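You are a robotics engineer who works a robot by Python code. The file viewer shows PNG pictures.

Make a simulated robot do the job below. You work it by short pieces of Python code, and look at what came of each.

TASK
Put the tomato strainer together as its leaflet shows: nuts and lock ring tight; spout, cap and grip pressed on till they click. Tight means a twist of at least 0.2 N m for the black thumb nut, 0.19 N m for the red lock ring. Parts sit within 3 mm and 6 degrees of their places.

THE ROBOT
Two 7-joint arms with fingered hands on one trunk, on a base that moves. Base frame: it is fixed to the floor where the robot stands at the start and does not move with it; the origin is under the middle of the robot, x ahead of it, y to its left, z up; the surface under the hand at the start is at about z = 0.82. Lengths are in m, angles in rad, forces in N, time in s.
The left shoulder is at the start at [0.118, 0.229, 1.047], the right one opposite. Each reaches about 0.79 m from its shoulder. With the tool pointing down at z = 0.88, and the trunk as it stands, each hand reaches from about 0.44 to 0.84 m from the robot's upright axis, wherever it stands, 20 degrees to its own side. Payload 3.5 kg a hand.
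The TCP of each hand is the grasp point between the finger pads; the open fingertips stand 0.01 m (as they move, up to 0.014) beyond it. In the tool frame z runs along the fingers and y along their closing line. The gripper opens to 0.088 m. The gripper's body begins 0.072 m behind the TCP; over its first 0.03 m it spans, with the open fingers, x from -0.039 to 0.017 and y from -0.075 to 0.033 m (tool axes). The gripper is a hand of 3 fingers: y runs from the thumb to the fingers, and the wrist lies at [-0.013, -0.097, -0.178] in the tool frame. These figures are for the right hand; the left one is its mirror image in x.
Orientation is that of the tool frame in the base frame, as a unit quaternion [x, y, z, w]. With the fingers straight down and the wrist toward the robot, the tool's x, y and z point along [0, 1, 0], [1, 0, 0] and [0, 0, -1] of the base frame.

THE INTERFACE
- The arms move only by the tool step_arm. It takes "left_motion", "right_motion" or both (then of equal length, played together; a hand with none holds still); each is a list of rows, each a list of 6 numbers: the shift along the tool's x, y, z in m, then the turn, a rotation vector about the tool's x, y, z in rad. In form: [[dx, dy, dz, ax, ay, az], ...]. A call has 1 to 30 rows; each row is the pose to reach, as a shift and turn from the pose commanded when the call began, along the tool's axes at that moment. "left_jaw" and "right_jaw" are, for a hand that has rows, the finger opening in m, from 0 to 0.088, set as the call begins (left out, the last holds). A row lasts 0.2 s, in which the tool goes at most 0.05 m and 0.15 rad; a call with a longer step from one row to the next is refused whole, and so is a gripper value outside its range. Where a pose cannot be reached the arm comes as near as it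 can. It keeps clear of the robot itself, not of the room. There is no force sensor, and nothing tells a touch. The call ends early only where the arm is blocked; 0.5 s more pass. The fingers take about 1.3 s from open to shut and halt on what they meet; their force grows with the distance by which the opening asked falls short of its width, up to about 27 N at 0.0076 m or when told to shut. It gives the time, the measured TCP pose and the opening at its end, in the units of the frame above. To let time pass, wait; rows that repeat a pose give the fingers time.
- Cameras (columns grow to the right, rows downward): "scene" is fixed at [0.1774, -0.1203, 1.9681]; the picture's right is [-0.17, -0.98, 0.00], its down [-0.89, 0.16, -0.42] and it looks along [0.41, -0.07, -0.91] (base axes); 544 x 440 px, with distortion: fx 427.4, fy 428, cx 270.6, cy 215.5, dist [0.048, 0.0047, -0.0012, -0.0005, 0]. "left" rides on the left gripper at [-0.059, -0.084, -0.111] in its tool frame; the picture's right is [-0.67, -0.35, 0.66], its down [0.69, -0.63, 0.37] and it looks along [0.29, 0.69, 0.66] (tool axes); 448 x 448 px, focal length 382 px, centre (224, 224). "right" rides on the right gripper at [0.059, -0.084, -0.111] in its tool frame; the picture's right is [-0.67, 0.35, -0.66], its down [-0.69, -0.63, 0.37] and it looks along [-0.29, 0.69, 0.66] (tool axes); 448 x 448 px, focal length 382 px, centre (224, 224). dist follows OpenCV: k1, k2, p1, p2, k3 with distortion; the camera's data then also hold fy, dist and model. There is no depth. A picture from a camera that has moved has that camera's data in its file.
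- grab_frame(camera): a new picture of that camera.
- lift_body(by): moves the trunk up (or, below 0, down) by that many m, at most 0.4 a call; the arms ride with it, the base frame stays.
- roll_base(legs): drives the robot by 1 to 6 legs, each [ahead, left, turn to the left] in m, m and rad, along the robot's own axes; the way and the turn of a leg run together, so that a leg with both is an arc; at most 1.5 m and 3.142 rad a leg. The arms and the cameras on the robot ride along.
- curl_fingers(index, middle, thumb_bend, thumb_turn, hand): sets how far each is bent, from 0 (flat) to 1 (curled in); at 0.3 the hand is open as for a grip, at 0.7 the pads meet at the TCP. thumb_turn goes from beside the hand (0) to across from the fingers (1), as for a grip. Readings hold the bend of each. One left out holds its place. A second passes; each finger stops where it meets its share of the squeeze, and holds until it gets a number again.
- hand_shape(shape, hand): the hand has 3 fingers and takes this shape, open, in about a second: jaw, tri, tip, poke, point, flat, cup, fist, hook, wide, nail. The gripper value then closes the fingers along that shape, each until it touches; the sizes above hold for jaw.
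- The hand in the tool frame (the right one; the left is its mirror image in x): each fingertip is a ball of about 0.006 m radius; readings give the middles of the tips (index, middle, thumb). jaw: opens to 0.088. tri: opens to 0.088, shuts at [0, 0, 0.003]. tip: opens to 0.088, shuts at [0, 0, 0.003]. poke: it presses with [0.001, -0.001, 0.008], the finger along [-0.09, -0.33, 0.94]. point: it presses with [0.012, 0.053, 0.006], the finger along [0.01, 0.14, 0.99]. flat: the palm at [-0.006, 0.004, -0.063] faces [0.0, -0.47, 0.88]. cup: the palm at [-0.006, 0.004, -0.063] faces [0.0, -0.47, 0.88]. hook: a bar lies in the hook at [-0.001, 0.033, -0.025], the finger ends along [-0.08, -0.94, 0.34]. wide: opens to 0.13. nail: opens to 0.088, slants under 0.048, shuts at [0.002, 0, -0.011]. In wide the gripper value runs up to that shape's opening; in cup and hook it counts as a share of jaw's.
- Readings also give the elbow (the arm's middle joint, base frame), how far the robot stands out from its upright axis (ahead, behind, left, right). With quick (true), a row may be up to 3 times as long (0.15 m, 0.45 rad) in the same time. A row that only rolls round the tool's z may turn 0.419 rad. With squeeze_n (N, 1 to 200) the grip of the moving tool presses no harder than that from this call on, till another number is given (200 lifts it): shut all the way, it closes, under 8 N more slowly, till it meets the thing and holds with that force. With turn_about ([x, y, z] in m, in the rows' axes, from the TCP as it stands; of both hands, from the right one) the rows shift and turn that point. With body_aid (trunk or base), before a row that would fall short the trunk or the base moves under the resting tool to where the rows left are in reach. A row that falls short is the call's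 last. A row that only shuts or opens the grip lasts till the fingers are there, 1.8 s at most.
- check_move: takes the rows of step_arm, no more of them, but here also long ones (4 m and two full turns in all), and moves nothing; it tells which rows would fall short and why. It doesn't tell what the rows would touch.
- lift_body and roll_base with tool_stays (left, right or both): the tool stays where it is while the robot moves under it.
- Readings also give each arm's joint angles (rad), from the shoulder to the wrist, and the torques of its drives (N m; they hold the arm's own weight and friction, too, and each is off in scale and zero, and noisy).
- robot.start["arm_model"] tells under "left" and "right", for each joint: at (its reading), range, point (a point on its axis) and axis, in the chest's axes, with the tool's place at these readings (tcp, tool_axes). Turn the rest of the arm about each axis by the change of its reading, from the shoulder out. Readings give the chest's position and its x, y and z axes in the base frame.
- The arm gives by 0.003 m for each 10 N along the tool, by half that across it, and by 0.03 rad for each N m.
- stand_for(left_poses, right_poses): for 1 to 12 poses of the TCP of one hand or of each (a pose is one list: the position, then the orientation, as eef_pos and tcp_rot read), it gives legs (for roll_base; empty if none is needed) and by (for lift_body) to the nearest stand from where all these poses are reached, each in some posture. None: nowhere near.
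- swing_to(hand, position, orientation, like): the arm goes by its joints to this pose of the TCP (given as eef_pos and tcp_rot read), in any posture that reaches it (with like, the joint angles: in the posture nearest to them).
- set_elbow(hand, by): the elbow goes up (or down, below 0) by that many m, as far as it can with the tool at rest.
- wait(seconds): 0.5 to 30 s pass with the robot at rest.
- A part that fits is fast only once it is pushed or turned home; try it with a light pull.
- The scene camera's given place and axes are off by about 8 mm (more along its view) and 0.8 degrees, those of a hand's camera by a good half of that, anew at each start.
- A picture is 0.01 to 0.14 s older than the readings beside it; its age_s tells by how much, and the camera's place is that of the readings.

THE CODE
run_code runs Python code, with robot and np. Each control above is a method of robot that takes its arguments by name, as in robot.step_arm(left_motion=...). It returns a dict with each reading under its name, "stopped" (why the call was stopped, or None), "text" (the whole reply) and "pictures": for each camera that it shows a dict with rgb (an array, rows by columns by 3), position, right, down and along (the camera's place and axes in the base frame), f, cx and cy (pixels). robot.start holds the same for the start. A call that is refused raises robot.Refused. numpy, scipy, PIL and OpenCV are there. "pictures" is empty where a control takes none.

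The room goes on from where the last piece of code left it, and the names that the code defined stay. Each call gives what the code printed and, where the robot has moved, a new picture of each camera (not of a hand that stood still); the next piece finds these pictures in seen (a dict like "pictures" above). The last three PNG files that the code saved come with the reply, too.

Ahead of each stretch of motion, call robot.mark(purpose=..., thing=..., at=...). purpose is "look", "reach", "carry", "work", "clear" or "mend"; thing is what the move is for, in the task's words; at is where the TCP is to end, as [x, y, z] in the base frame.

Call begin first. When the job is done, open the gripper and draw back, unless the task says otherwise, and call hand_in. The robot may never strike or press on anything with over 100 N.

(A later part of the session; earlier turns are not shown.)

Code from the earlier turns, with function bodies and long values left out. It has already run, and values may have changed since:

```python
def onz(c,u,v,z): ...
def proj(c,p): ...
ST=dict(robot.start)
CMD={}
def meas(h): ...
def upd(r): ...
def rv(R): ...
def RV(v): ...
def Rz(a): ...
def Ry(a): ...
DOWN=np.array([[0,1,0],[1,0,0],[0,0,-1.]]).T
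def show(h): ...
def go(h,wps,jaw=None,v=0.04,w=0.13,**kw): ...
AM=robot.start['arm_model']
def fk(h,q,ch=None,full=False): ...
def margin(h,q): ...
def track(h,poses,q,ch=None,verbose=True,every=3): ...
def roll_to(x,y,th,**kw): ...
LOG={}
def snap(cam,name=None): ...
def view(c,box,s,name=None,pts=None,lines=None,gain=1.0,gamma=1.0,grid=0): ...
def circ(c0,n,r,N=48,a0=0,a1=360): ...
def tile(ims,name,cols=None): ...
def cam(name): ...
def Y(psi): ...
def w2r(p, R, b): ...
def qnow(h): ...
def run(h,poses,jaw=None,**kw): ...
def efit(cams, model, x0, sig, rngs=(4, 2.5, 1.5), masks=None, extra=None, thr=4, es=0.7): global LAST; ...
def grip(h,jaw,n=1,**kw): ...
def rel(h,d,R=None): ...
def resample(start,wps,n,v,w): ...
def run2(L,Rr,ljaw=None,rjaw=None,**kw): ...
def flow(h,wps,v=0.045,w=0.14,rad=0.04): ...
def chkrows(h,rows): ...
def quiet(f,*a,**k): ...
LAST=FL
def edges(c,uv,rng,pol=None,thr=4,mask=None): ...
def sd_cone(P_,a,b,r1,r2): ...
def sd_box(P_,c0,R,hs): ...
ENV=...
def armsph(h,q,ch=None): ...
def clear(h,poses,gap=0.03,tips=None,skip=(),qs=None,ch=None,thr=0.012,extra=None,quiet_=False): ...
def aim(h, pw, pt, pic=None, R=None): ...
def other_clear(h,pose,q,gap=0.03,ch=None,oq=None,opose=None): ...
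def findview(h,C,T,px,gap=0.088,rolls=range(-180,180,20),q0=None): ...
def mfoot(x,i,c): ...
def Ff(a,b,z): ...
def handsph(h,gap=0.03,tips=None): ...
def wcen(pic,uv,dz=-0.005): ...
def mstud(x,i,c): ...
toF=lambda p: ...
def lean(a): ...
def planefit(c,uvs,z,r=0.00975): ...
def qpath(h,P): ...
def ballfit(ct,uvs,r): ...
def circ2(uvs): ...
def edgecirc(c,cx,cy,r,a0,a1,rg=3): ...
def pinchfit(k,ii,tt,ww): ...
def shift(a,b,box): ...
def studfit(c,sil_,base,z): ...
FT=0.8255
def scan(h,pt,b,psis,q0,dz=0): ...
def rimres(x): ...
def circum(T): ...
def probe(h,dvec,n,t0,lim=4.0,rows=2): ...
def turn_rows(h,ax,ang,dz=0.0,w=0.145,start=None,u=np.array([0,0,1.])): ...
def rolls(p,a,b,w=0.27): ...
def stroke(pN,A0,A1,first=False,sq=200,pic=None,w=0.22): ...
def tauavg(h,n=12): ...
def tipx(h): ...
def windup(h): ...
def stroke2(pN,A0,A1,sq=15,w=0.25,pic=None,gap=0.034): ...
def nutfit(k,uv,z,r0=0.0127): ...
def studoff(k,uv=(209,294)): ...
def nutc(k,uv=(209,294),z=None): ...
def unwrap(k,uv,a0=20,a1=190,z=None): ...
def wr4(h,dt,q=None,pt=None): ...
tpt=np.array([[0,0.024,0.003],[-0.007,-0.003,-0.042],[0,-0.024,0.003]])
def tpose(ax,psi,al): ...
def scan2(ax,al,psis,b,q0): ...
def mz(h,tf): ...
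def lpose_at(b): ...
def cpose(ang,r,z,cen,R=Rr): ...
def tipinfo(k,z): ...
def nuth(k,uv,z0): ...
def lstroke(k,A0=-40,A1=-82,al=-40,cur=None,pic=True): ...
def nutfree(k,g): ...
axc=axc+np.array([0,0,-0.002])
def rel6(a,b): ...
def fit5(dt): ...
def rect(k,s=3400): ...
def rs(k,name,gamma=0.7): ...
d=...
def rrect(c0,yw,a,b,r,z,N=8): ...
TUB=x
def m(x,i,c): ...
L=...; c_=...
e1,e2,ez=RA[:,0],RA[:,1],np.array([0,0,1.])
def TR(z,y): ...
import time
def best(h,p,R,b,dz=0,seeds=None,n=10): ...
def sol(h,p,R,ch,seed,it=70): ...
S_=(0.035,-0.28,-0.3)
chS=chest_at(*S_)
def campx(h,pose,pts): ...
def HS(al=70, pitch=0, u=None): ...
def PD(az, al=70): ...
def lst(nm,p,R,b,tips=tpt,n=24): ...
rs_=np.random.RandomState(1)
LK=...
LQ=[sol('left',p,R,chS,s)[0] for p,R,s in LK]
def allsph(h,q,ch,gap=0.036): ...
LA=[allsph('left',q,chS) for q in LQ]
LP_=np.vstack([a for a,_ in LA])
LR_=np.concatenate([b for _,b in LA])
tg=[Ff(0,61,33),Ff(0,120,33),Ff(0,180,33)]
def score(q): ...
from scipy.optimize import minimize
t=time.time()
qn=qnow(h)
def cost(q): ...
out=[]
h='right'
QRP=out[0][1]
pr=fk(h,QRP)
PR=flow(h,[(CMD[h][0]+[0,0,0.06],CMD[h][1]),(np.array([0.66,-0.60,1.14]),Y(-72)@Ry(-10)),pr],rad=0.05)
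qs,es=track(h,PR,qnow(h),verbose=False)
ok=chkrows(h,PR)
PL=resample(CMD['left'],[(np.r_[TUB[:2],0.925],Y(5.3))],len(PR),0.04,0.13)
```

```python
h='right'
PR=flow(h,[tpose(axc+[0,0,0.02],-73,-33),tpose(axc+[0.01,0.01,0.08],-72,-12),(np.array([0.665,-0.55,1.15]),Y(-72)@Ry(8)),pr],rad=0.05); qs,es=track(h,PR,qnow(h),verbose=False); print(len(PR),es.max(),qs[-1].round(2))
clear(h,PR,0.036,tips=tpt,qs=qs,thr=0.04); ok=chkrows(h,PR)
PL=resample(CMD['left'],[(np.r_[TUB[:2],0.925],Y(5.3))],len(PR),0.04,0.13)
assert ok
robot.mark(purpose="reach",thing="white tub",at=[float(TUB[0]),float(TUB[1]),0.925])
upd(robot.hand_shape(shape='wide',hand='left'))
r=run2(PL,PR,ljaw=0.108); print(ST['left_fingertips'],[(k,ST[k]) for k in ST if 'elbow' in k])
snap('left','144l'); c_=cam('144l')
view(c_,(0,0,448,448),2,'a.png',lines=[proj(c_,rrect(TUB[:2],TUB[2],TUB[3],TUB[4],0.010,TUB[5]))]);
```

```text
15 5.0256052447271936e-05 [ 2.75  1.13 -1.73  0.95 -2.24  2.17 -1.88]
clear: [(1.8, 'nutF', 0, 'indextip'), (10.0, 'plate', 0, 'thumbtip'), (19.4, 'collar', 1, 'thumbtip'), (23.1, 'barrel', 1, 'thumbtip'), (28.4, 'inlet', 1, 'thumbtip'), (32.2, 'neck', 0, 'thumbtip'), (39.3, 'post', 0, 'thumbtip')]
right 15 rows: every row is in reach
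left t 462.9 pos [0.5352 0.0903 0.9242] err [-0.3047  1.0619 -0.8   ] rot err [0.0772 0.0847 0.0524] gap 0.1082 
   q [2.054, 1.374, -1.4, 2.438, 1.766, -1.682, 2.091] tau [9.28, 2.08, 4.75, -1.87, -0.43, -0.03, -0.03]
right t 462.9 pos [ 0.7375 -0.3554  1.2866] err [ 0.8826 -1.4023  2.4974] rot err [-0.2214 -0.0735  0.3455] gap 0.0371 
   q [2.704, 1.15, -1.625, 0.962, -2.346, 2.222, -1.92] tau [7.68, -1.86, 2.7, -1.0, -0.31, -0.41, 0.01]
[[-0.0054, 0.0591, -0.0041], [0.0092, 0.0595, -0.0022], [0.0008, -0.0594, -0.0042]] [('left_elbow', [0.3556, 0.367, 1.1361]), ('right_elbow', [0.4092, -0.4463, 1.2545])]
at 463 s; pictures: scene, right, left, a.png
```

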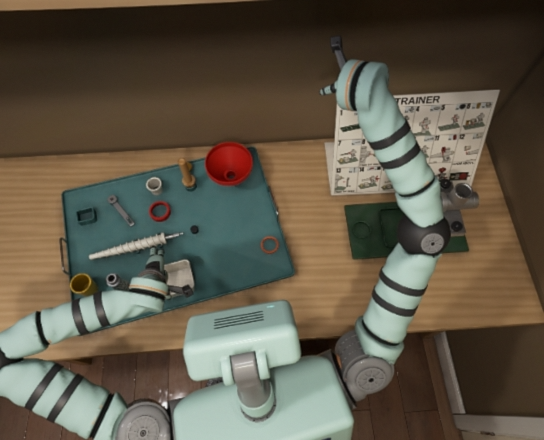

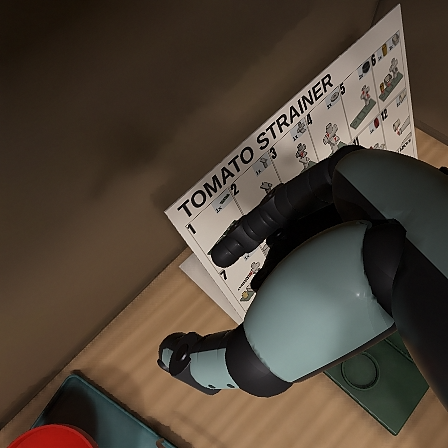

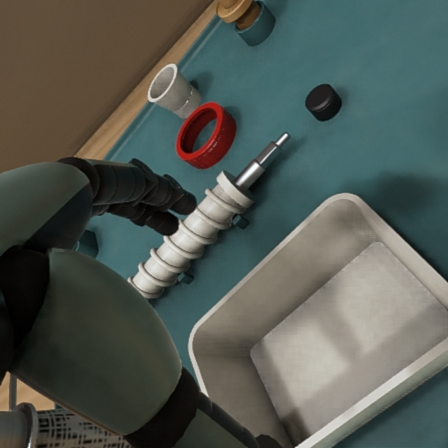

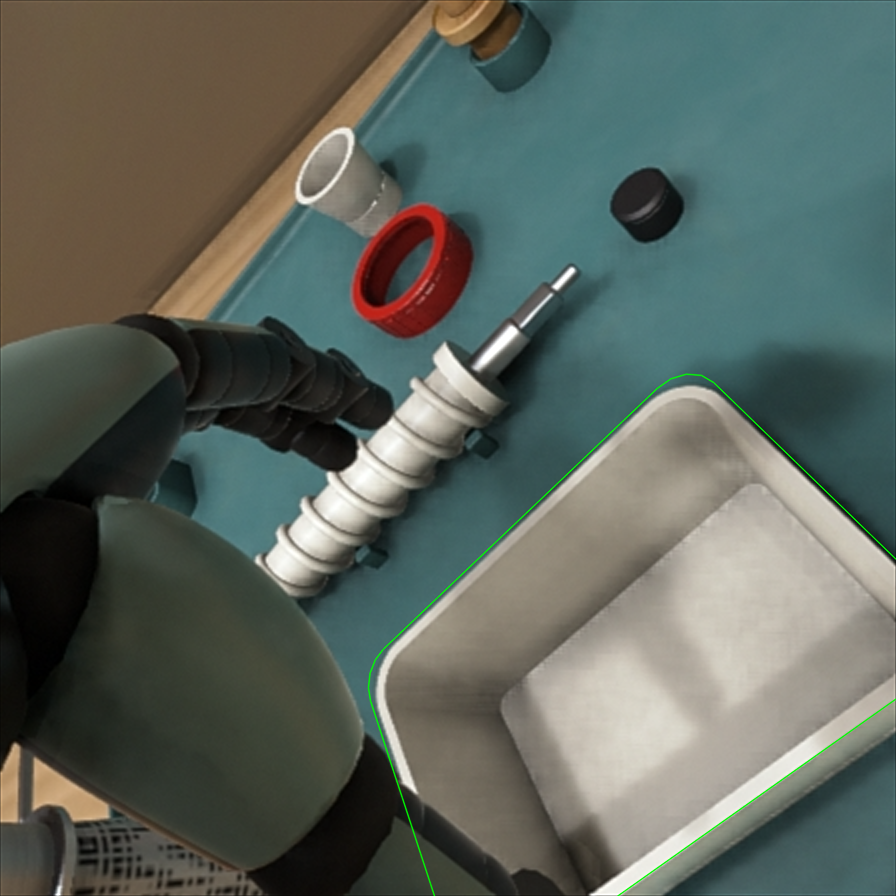

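```python
h='left'; c_=cam('144l')
def m(x,i,c): return [rrect(x[:2],x[2],x[3],x[4],0.0115,x[5])]
def occ(c,uv): return ~((uv[:,0]<290)&(uv[:,1]>370))
x=efit([c_],m,TUB-[0.001,0,0,0.0005,0.0005,0],[.003,.003,1,.001,.001,.001],rngs=(4,3,2,1.5),thr=6); TUB2=x
p,R=aim(h,np.r_[x[:2],0.867],[0,0,-0.002],R=Y(x[2]))
robot.mark(purpose="reach",thing="white tub",at=[float(a) for a in p])
r=go(h,[(p,R)],v=0.025)
r=grip(h,0.0,squeeze_n=6); snap('left','145l'); c_=cam('145l')
view(c_,(0,0,448,448),2,'a.png',lines=[proj(c_,rrect(x[:2],x[2],x[3],x[4],0.0115,x[5]))]);
```

```text
fit [0.5349 0.0888 5.5037 0.041  0.0605 0.8806] 
 sd [0.0004 0.0004 0.162  0.0003 0.0004 0.0009] n 41 rms 0.40
left t 463.9 pos [0.5346 0.0875 0.8644] err [-0.5712 -0.2184 -1.4   ] rot err [ 0.0771  0.0849 -0.1513] gap 0.1082 
   q [1.908, 1.316, -1.463, 2.477, 1.543, -1.66, 2.182] tau [10.24, 2.74, 4.92, -0.8, -0.33, -0.14, 0.02]
left t 465.7 pos [0.5344 0.0873 0.8672] err [-0.7712 -0.4184  1.4   ] rot err [ 0.1463  0.3315 -0.3979] gap 0.0841 
   q [1.908, 1.318, -1.461, 2.475, 1.546, -1.656, 2.176] tau [8.64, 2.59, 4.15, -1.42, -0.35, -0.08, -0.06]
tips [[-0.0046, 0.0493, 0.002], [0.0097, 0.0454, 0.0033], [0.0, -0.0514, -0.0001]] bend [0.3, 0.34, 0.01, 0.97]
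at 466 s; pictures: scene, left, a.png
```

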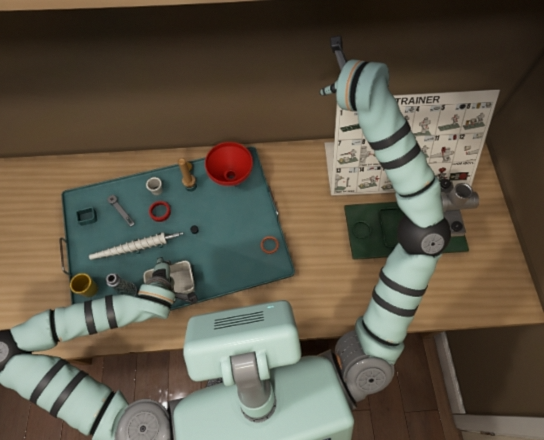

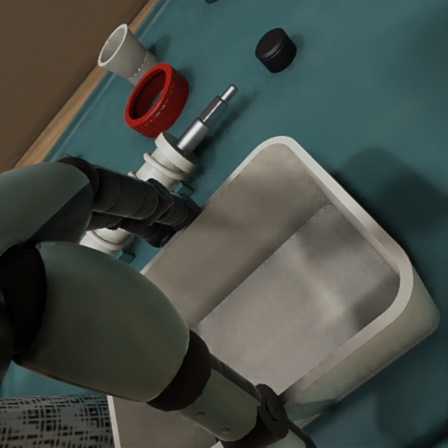

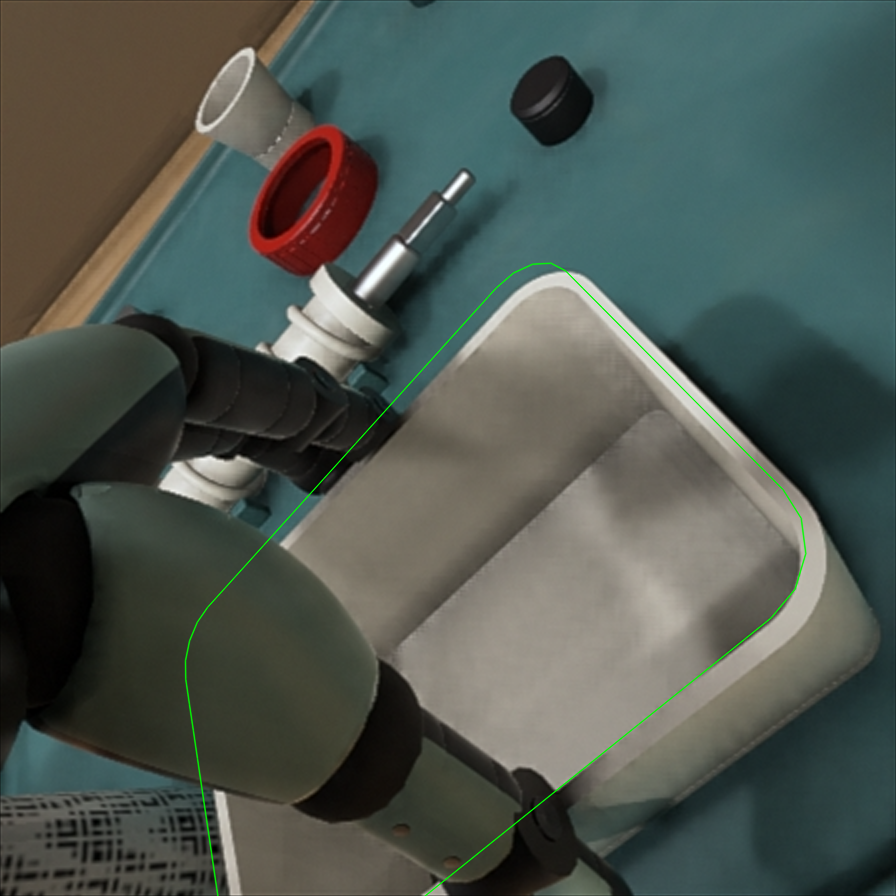

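```python
h='left'
def tubfit(k,x0,half=False):
    c_=cam(k); p,R=LOG[k]['tool']
    def pose(x): return p+R@x[:3],R@RV(x[3:6])@DOWN.T
    def m(x,i,c):
        t,Q=pose(x); o=rrect((0,0),0,0.041,0.0605,0.0115,0)@Q.T+t; b=rrect((0,0),0,0.0355,0.055,0.009,-0.055)@Q.T+t
        return [o[44:52],o[36:45],o[27:37],b[27:38]] if False else [o[26:50],b[28:38]]
    x=efit([c_],m,x0,[.004,.004,.004,.05,.05,.05],rngs=(6,4,2.5,1.5),thr=5); return x,pose(x)
xt,Tt=tubfit('145l',[0,-0.0045,-0.0135,0,0,0]); view(cam('145l'),(0,0,448,448),2,'a.png',lines=LAST[0][1],pts=LAST[0][2])
hov=w2r(Ff(0,145,35),Y(-96),S_)
P=flow(h,[(CMD[h][0]+[0,0,0.09],CMD[h][1]),(np.array([0.60,0.0,1.0]),Y(-30)),hov],rad=0.05); qs,es=track(h,P,qnow(h),verbose=False); print(len(P),es.max(),qs[-1].round(2),hov[0])
TUBS=(np.array([[a,b,c] for a in (-0.05,0,0.05) for b in (-0.033,0.027) for c in (-0.005,0.03)]),np.full(12,0.012))
clear(h,P[2:],0.085,qs=qs[2:],skip=('tub',),thr=0.04,extra=TUBS); print(other_clear(h,P[-1],qs[-1],0.085)); chkrows(h,P)
```

```text
fit [-0.0001 -0.0066 -0.0146 -0.0356  0.009   0.0013] 
 sd [0.0001 0.0014 0.0024 0.0321 0.0035 0.0033] n 29 rms 0.45
13 2.7295757197949526e-05 [ 1.9   0.5  -0.87  1.11  2.16 -1.64  0.13] [ 0.6936 -0.1191  0.992 ]
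clear: [(27.5, 'hoprim', 10, 'held')]
(np.float64(0.282), 'wrist', 'thumbtip')
left 13 rows: every row is in reach
at 466 s; pictures: scene, a.png
```

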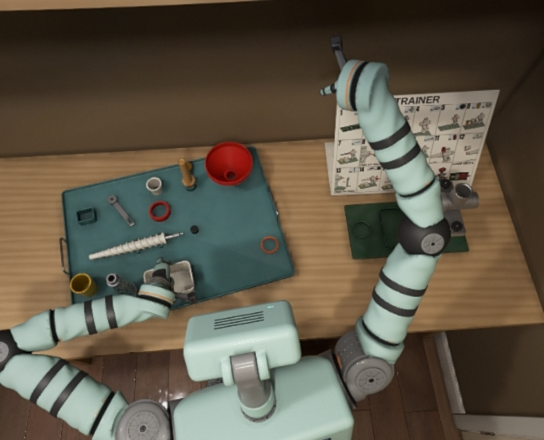

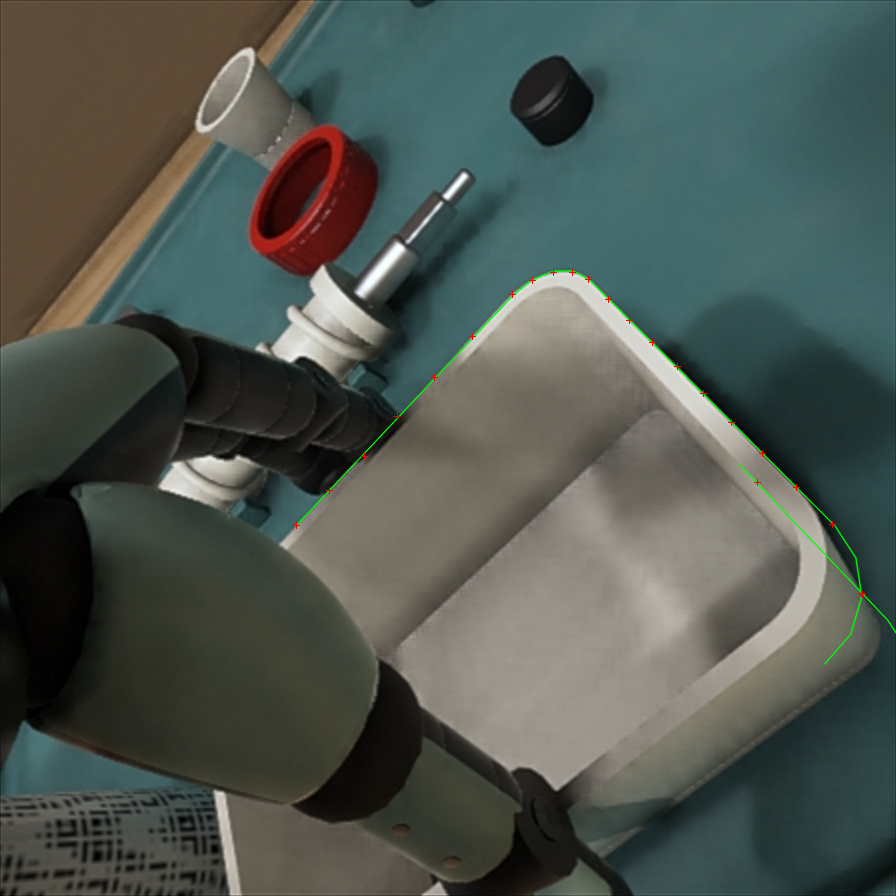

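```python
c_=cam('144l'); x2=TUB2
def m(x,i,c): return [rrect(x2[:2],x2[2],x[0],x[1],x[2],x2[5])[13:52],rrect(x2[:2],x2[2],x[3],x[4],0.002,x[5])[np.r_[44:52,0:12]],rrect(x2[:2],x2[2],x[3],x[4],0.002,x[5])[29:42]]
xi=efit([c_],m,[0.038,0.0575,0.0085,0.0315,0.051,FT+0.003],[.002,.002,.002,.003,.003,.001],rngs=(5,3,2,1.5),thr=2)
a=view(c_,(150,150,448,448),2.3,lines=LAST[0][1],pts=LAST[0][2])
def tubfit(k,x0,rg=(6,4,2.5,1.5)):
    c_=cam(k); p,R=LOG[k]['tool']
    def pose(x): return p+R@x[:3],R@RV(x[3:6])@DOWN.T
    def m(x,i,c):
        t,Q=pose(x); f=lambda o:o@Q.T+t
        o=rrect((0,0),0,0.041,0.0605,0.0115,0); n=rrect((0,0),0,xi[0],xi[1],xi[2],0); b=rrect((0,0),0,xi[3],xi[4],0.002,xi[5]-x2[5])
        return [f(o[33:48]),f(n[20:34]),f(b[43:51]),f(b[35:40])]
    x=efit([c_],m,x0,[.004,.004,.004,.05,.05,.05],rngs=rg,thr=2); return x,pose(x)
xt,Tt=tubfit('145l',[0,-0.0045,-0.0135,0,0,0],(4,2.5,1.5)); b=view(cam('145l'),(150,100,448,398),2.3,lines=LAST[0][1],pts=LAST[0][2]); tile([a,b],'a.png')
```

```text
fit [0.0379 0.0565 0.009  0.0311 0.0511 0.829 ] 
 sd [0.0001 0.0002 0.0008 0.0006 0.0001 0.0007] n 38 rms 0.39
fit [-0.0003 -0.0063 -0.015   0.0433 -0.014  -0.0071] 
 sd [0.0001 0.0004 0.0007 0.0073 0.0031 0.0043] n 30 rms 0.44
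at 466 s; pictures: a.png
```

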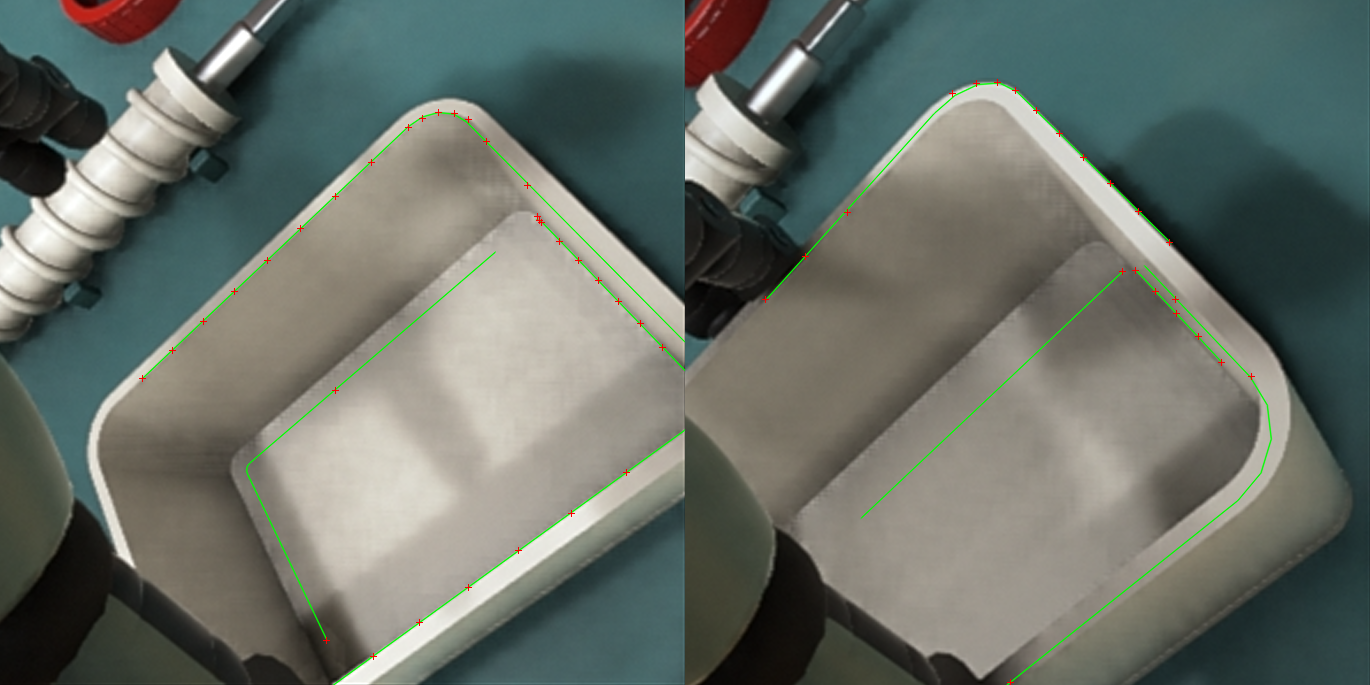

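```python
h='left'
robot.mark(purpose="carry",thing="white tub",at=[float(a) for a in Ff(0,145,35)])
r=run(h,P); snap('left','146l')
d=shift('145l','146l',(330,170,420,330)); print(d,ST['left_finger_gap'],ST['left_fingertips'])
if not r['stopped'] and np.abs(d[0]).max()<25:
    roll_to(*S_); snap('left','147l'); show(h); print([(k,ST[k]) for k in ST if 'elbow' in k],toF(meas(h)[0]))
    tile([view(cam(k),(0,0,448,448),1.05) for k in ['145l','146l','147l']],'a.png')
```

```text
Traceback (most recent call last):
  File "code255", line 4, in <module>
    d=shift('145l','146l',(330,170,420,330)); print(d,ST['left_finger_gap'],ST['left_fingertips'])
  File "code129", line 4, in shift
    cc,M=cv2.findTransformECC(A[y0:y1,x0:x1].copy(),B,M,cv2.MOTION_TRANSLATION,(3,100,1e-5),None,3); return (M[:,2]-[x0,y0]).round(2),round(cc,3)
         ~~~~~~~~~~~~~~~~~~~~^^^^^^^^^^^^^^^^^^^^^^^^^^^^^^^^^^^^^^^^^^^^^^^^^^^^^^^^^^^^^^^^^^^^^^
cv2.error: OpenCV(4.12.0) /io/opencv/modules/video/src/ecc.cpp:589: error: (-7:Iterations do not converge) The algorithm stopped before its convergence. The correlation is going to be minimized. Images may be uncorrelated or non-overlapped in function 'findTransformECC'
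at 469 s; pictures: scene, left
```

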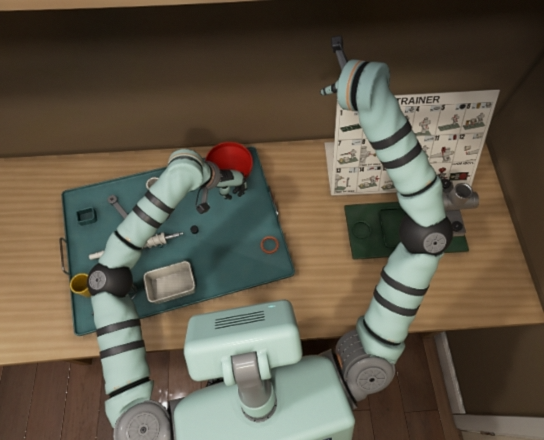

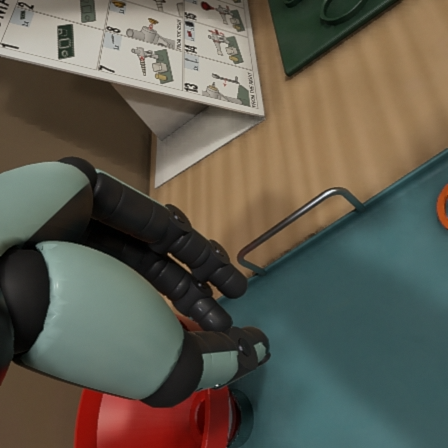

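```python
h='left'; snap('scene','146s'); print(shift('143s','146s',(168,255,198,296)))
c_=cam('146s')
x=efit([c_],lambda x,i,c:[rrect(x[:2],x[2],0.0416,0.0617,0.010,0.8808)],TUB2[:3]-[0.004,0,0],[.005,.005,3],rngs=(3,2,1.5),thr=5)
x0=quiet(efit,[cam('143s')],lambda x,i,c:[rrect(x[:2],x[2],0.0416,0.0617,0.010,0.8808)],TUB2[:3],[.005,.005,3],rngs=(3,2,1.5),thr=5); print(x0)
TUB3=TUB2.copy(); TUB3[:3]+=x-x0; print(TUB3)
P=flow(h,[(np.array([0.60,0.0,0.99]),Y(-28)),(np.r_[TUB3[:2],0.95],Y(TUB3[2])),(np.r_[TUB3[:2],0.915],Y(TUB3[2]))],rad=0.05)
robot.mark(purpose="mend",thing="white tub",at=[float(a) for a in P[-1][0]])
r=run(h,P,0.104,squeeze_n=200); show(h); snap('left','147l'); c_=cam('147l')
x=efit([c_],lambda x,i,c:[rrect(x[:2],x[2],0.041,0.0605,0.0115,0.8806)[np.r_[0:3,20:52]]],TUB3[:3],[.003,.003,2],rngs=(5,3,2,1.5),thr=6); TUB3[:3]=x
view(c_,(0,0,448,448),2,'a.png',lines=LAST[0][1]);
```

```text
(array([0.54, 1.76]), 0.978)
fit [0.5305 0.0878 6.0551] 
 sd [0.0004 0.0004 0.6224] n 56 rms 0.47
[0.5357 0.089  4.9573]
[0.5296 0.0875 6.6015 0.041  0.0605 0.8806]
left t 471.6 pos [0.5296 0.0867 0.9155] err [ 0.0055 -0.8325  0.5   ] rot err [-0.3236 -0.0187 -0.2778] gap 0.1029 
   q [2.047, 1.358, -1.431, 2.468, 1.735, -1.688, 2.161] tau [9.98, 1.37, 4.8, -2.07, -0.3, -0.23, -0.04]
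fit [0.5303 0.0865 6.5648] 
 sd [0.0001 0.0001 0.1589] n 32 rms 0.38
at 472 s; pictures: scene, left, a.png
```

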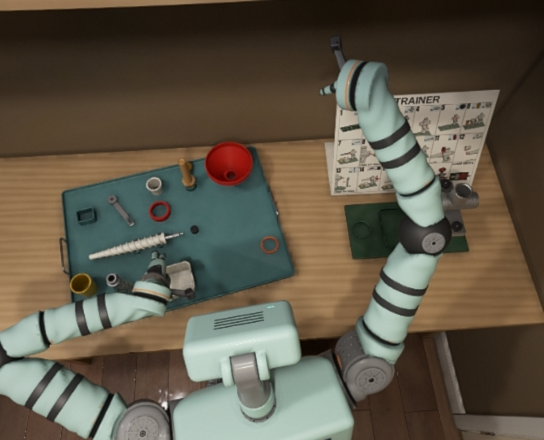

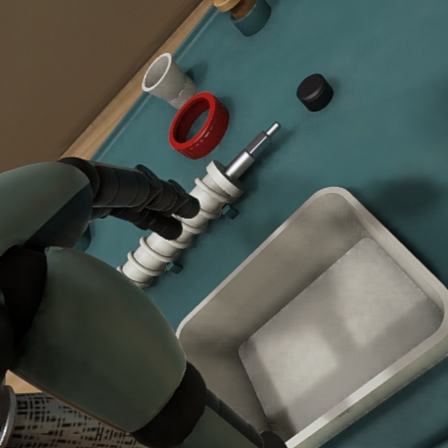

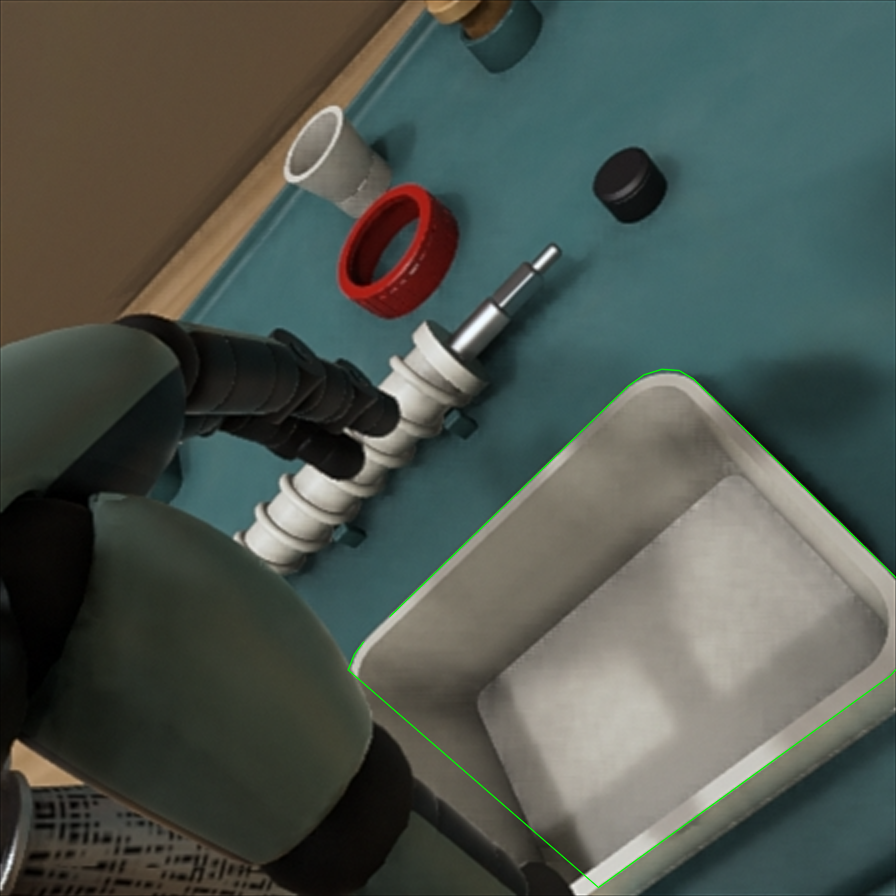

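```python
h='left'
p,R=aim(h,np.r_[TUB3[:2],0.8635],[0,-0.003,0.001],R=Y(TUB3[2]))
robot.mark(purpose="mend",thing="white tub",at=[float(a) for a in p])
r=go(h,[(p,R)],0.110,v=0.025)
r=grip(h,0.0,squeeze_n=9); snap('left','148la'); g0=ST['left_finger_gap']
r=grip(h,None,2); snap('left','148lb')
r=run(h,[rel(h,[0,0,0.005]),rel(h,[0,0,0.012])]); snap('left','148lc'); print(ST['t'],ST['left_finger_gap'],ST['left_fingertips'])
upd(robot.wait(seconds=1.0)); snap('left','148ld'); print(ST['t'],ST['left_finger_gap'],ST['left_fingertips'])
tile([view(cam(k),(120,100,448,448),1.9,grid=40) for k in ['148la','148lb','148lc','148ld']],'a.png',2)
```

```text
left t 472.7 pos [0.536  0.0873 0.8652] err [ 2.755  -0.3887  1.201 ] rot err [-0.2566  0.2288 -0.2411] gap 0.1095 
   q [1.93, 1.306, -1.511, 2.475, 1.52, -1.642, 2.215] tau [9.59, 2.78, 4.46, -0.95, -0.38, -0.08, 0.03]
left t 474.2 pos [0.5362 0.0877 0.8653] err [2.955  0.0113 1.301 ] rot err [-0.2566  0.2288 -0.2411] gap 0.0836 
   q [1.93, 1.307, -1.511, 2.473, 1.52, -1.641, 2.211] tau [9.36, 2.55, 4.19, -0.32, -0.08, -0.02, 0.01]
tips [[-0.0051, 0.0475, 0.0033], [0.0096, 0.0414, 0.0031], [0.0002, -0.0546, -0.0006]] bend [0.31, 0.38, 0.34, 0.98]
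left t 474.9 pos [0.5341 0.0878 0.8649] err [0.855  0.1113 0.901 ] rot err [-0.3422  0.305  -0.2411] gap 0.0759 
   q [1.93, 1.307, -1.511, 2.473, 1.522, -1.641, 2.21] tau [9.53, 2.84, 4.25, -1.33, -0.24, -0.07, -0.02]
tips [[-0.0056, 0.046, 0.0034], [0.0096, 0.0414, 0.0031], [0.0005, -0.0537, 0.0]] bend [0.34, 0.39, 0.34, 0.98]
475.7 0.0826 [[-0.0056, 0.046, 0.0034], [0.0096, 0.0414, 0.0031], [-0.0011, -0.0525, 0.0003]]
476.7 0.076 [[-0.0047, 0.0468, 0.0031], [0.0096, 0.0414, 0.0031], [-0.0007, -0.0516, 0.0002]]
at 477 s; pictures: scene, left, a.png
```

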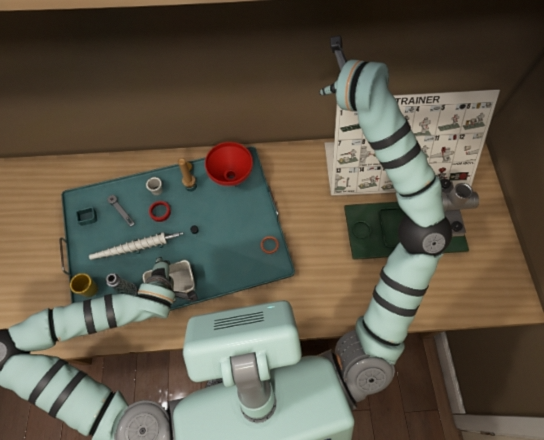

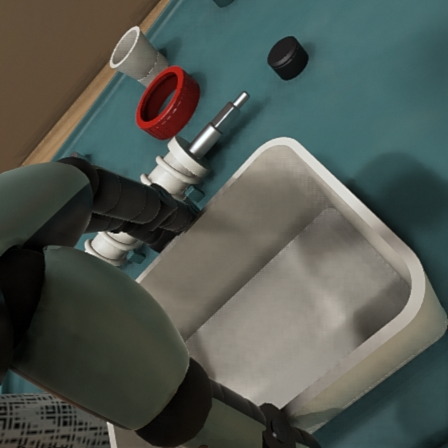

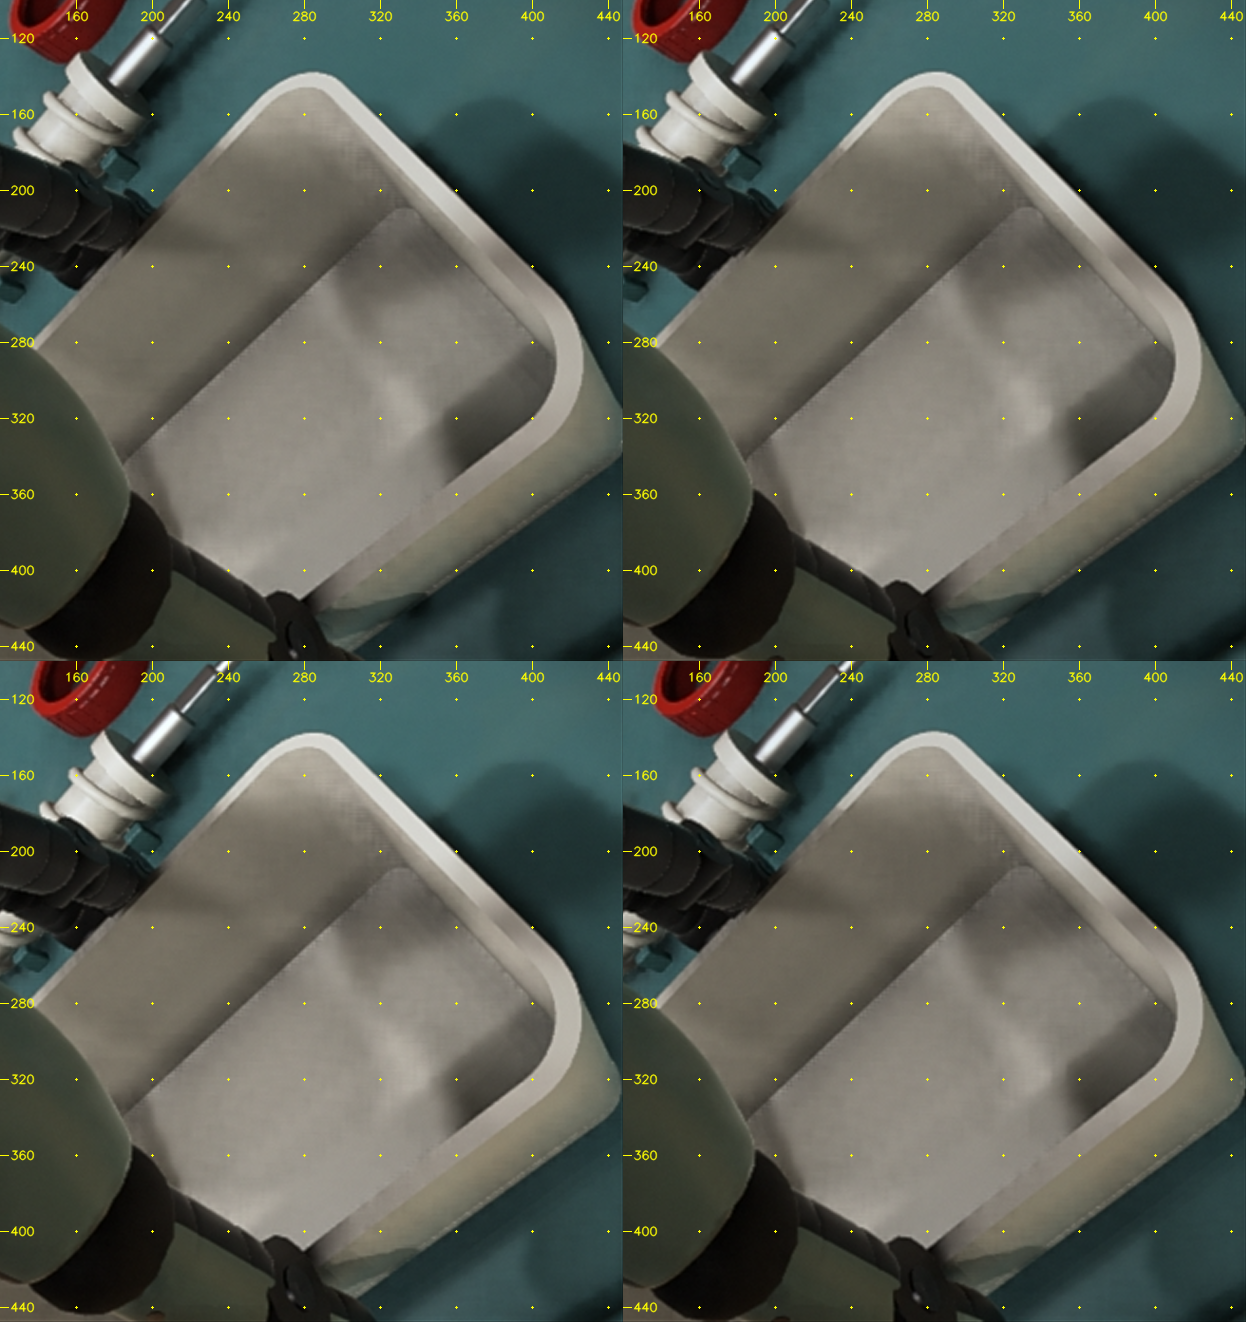

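```python
h='left'; print(shift('148lc','148ld',(370,260,430,350)),shift('148lb','148ld',(370,260,430,350)))
hov=w2r(Ff(0,148,35),Y(-96),S_)
P=flow(h,[(CMD[h][0]+[0,0,0.08],CMD[h][1]),(np.array([0.60,0.0,1.0]),Y(-30)),hov],v=0.04,w=0.12,rad=0.05)
robot.mark(purpose="carry",thing="white tub",at=[float(a) for a in Ff(0,148,35)])
r=run(h,P); snap('left','149l'); print(ST['left_finger_gap'],ST['left_fingertips'])
if not r['stopped'] and ST['left_finger_gap']>0.07:
    roll_to(*S_); snap('left','150l'); show(h); print([(k,ST[k]) for k in ST if 'elbow' in k],toF(meas(h)[0]),ST['left_fingertips'])
    tile([view(cam(k),(0,0,448,448),1.05) for k in ['148lb','149l','150l']],'a.png')
```

```text
(array([-0.68, -2.9 ]), 0.996) (array([ 0.58, -4.96]), 0.99)
0.0747 [[-0.0049, 0.0449, 0.0033], [0.0096, 0.0414, 0.0031], [0.0002, -0.0521, 0.0016]]
base [0.0365, -0.28, -0.297] stands [0.646, 0.259, 0.319, 0.438] t 483.0
left t 483.0 pos [ 0.5905 -0.5234  0.9919] err [0. 0. 0.] rot err [0. 0. 0.] gap 0.0827 
   q [1.955, 0.559, -1.014, 1.145, 2.236, -1.527, 0.094] tau [16.1, 4.79, 5.79, -0.07, 0.18, 0.38, -0.04]
[('left_elbow', [0.5112, -0.1707, 1.0837]), ('right_elbow', [0.2003, -0.7229, 1.2555])] [  2.0964 146.1972  34.9   ] [[-0.005, 0.0457, 0.003], [0.009, 0.0405, 0.0036], [0.0, -0.0541, 0.0003]]
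at 483 s; pictures: scene, right, left, a.png
```

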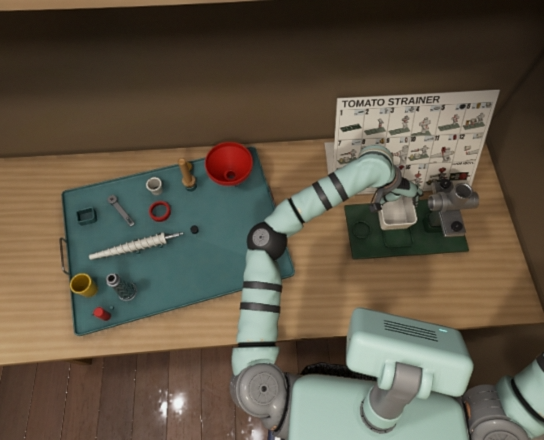

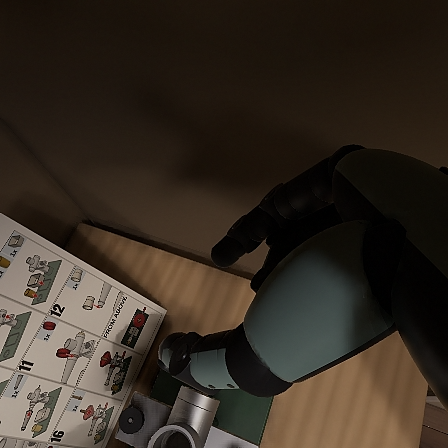

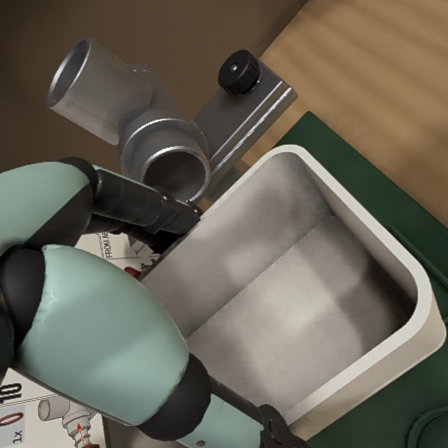

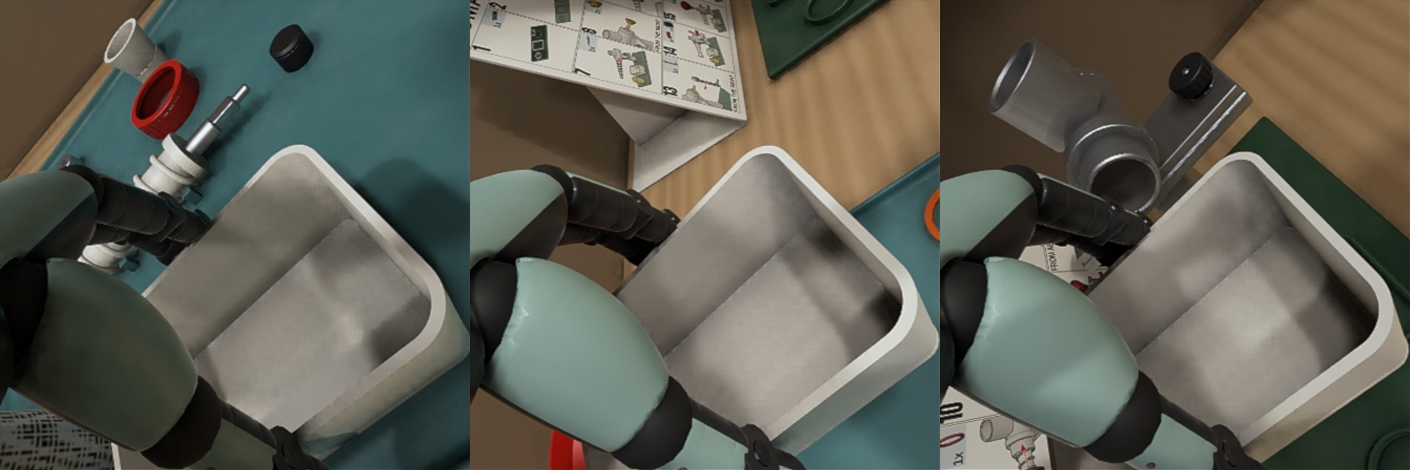

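```python
h='left'
def snapline(c,uvs,n=8,rg=3,pol=None):
    uvs=np.array(uvs,float); uv=np.vstack([np.linspace(a,b,n,endpoint=False) for a,b in zip(uvs,uvs[1:])]+[uvs[-1:]]); e,_,ok=edges(c,uv,rg,pol,1.5,None); return e[ok]
c0=cam('148lb'); p0,R0=LOG['148lb']['tool']; ZT=0.8806
curves=[([(200,207),(260,147)],ZT),([(302,142),(405,251)],ZT),([(395,326),(320,386)],ZT),([(425,293),(423,310),(410,330),(395,343),(330,395)],ZT),([(432,347),(350,410)],FT+0.001),([(195,333),(322,214)],FT+0.0035)]
CV=[]
for uv,z in curves:
    e=snapline(c0,uv,8 if len(uv)==2 else 3); CV.append(np.array([onz(c0,*u,z) for u in e]))
Rt0=Rz(TUB3[2]); 
far=(CV[0]-np.r_[TUB3[:2],0])@Rt0; sh=(CV[1]-np.r_[TUB3[:2],0])@Rt0; nr=(CV[3][-3:]-np.r_[TUB3[:2],0])@Rt0; bt=(CV[4]-np.r_[TUB3[:2],0])@Rt0
print(far[:,0].round(4),sh[:,1].round(4),nr[:,0].round(4),bt[:,0].round(4))
cT=np.r_[TUB3[:2],ZT]+Rt0@np.array([(far[:,0].mean()+nr[:,0].mean())/2,sh[:,1].mean()+0.0605,0]); print(cT,R0.T@(cT-p0))
CL=[(cv-cT)@Rt0 for cv in CV]
def tubfit(k,x0=np.zeros(6),rg=(8,5,3,1.5)):
    c_=cam(k); p,R=LOG[k]['tool']; t0=R0.T@(cT-p0); Q0=R0.T@Rt0
    def pose(x): return p+R@(t0+x[:3]),R@RV(x[3:6])@Q0
    def m(x,i,c): t,Q=pose(x); return [cl@Q.T+t for cl in CL]
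    x=efit([c_],m,x0,[.003,.003,.003,.05,.05,.05],rngs=rg,thr=2); return x,pose(x)
a=view(c0,(150,100,448,448),2,pts=np.vstack([proj(c0,cv) for cv in CV]))
xt,Tt=tubfit('150l',np.array([0,-0.001,0.002,0,0,0])); c_=cam('150l'); b=view(c_,(150,100,448,448),2,lines=LAST[0][1],pts=LAST[0][2]); tile([a,b],'a.png')
print('tub top',toF(Tt[0]).round(1),'bottom',toF(Tt[0]-Tt[1][:,2]*0.055).round(1),'rot vs wanted',np.degrees(rv(Tt[1]@Rz(-96.25).T)).round(1))
L=[circ(Ff(0,61,33),e2,0.020),circ(Ff(0,40,33),e2,0.0254),circ(Ff(0,0,90),ez,0.0217),circ(Ff(-62,0,17.3),ez,0.0128),circ(Ff(-1,208,-120),ez,0.026),np.array([Ff(-85,244,-127),Ff(-85,-85,-127),Ff(85,-85,-127)])]
view(c_,(0,0,448,448),2.6,'b.png',lines=[proj(c_,l) for l in L],gamma=0.7);
```

```text
[0.0367 0.0369 0.0369 0.0369 0.0367 0.0368 0.0368 0.0367 0.0365] [-0.0603 -0.0603 -0.0602 -0.0602 -0.0602 -0.0601 -0.06   -0.0599 -0.0599] [-0.0436 -0.0437 -0.0437] [-0.0361 -0.0361 -0.0361 -0.036  -0.036  -0.036  -0.036  -0.0359 -0.0359]
[0.5268 0.0865 0.8806] [-0.0006 -0.0075 -0.0157]
Traceback (most recent call last):
  File "code259", line 13, in <module>
    CL=[(cv-cT)@Rt0 for cv in CV]
         ~~^~~
ValueError: operands could not be broadcast together with shapes (0,) (3,)
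at 483 s; pictures: none, as the robot has not moved
```

```python
print([len(c) for c in CV]); CV=[c for c in CV if len(c)>2]
CL=[(cv-cT)@Rt0 for cv in CV]
def tubfit(k,x0=np.zeros(6),rg=(8,5,3,1.5)):
    c_=cam(k); p,R=LOG[k]['tool']; t0=R0.T@(cT-p0); Q0=R0.T@Rt0
    def pose(x): return p+R@(t0+x[:3]),R@RV(x[3:6])@Q0
    def m(x,i,c): t,Q=pose(x); return [cl@Q.T+t for cl in CL]
    x=efit([c_],m,x0,[.003,.003,.003,.05,.05,.05],rngs=rg,thr=2); return x,pose(x)
a=view(c0,(150,100,448,448),2,pts=np.vstack([proj(c0,cv) for cv in CV]))
xt,Tt=tubfit('150l',np.array([0,-0.001,0.002,0,0,0])); c_=cam('150l'); b=view(c_,(150,100,448,448),2,lines=LAST[0][1],pts=LAST[0][2]); tile([a,b],'a.png')
print('tub top',toF(Tt[0]).round(1),'bottom',toF(Tt[0]-Tt[1][:,2]*0.055).round(1),'rot vs wanted',np.degrees(rv(Tt[1]@Rz(-96.25).T)).round(1))
L=[circ(Ff(0,61,33),e2,0.020),circ(Ff(0,40,33),e2,0.0254),circ(Ff(0,0,90),ez,0.0217),circ(Ff(-62,0,17.3),ez,0.0128),circ(Ff(-1,208,-120),ez,0.026),np.array([Ff(-85,244,-127),Ff(-85,-85,-127),Ff(85,-85,-127)])]
view(c_,(0,0,448,448),2.6,'b.png',lines=[proj(c_,l) for l in L],gamma=0.7);
```

```text
[9, 9, 0, 9, 9, 9]
fit [-0.     -0.0007  0.0009 -0.0044  0.0515 -0.0035] 
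 sd [0.0001 0.0001 0.0003 0.0018 0.0064 0.0033] n 50 rms 0.25
tub top [  1.5 154.4  49.6] bottom [  4.7 154.1  -5.3] rot vs wanted [-0.7 -3.3  0.7]
at 483 s; pictures: a.png, b.png
```

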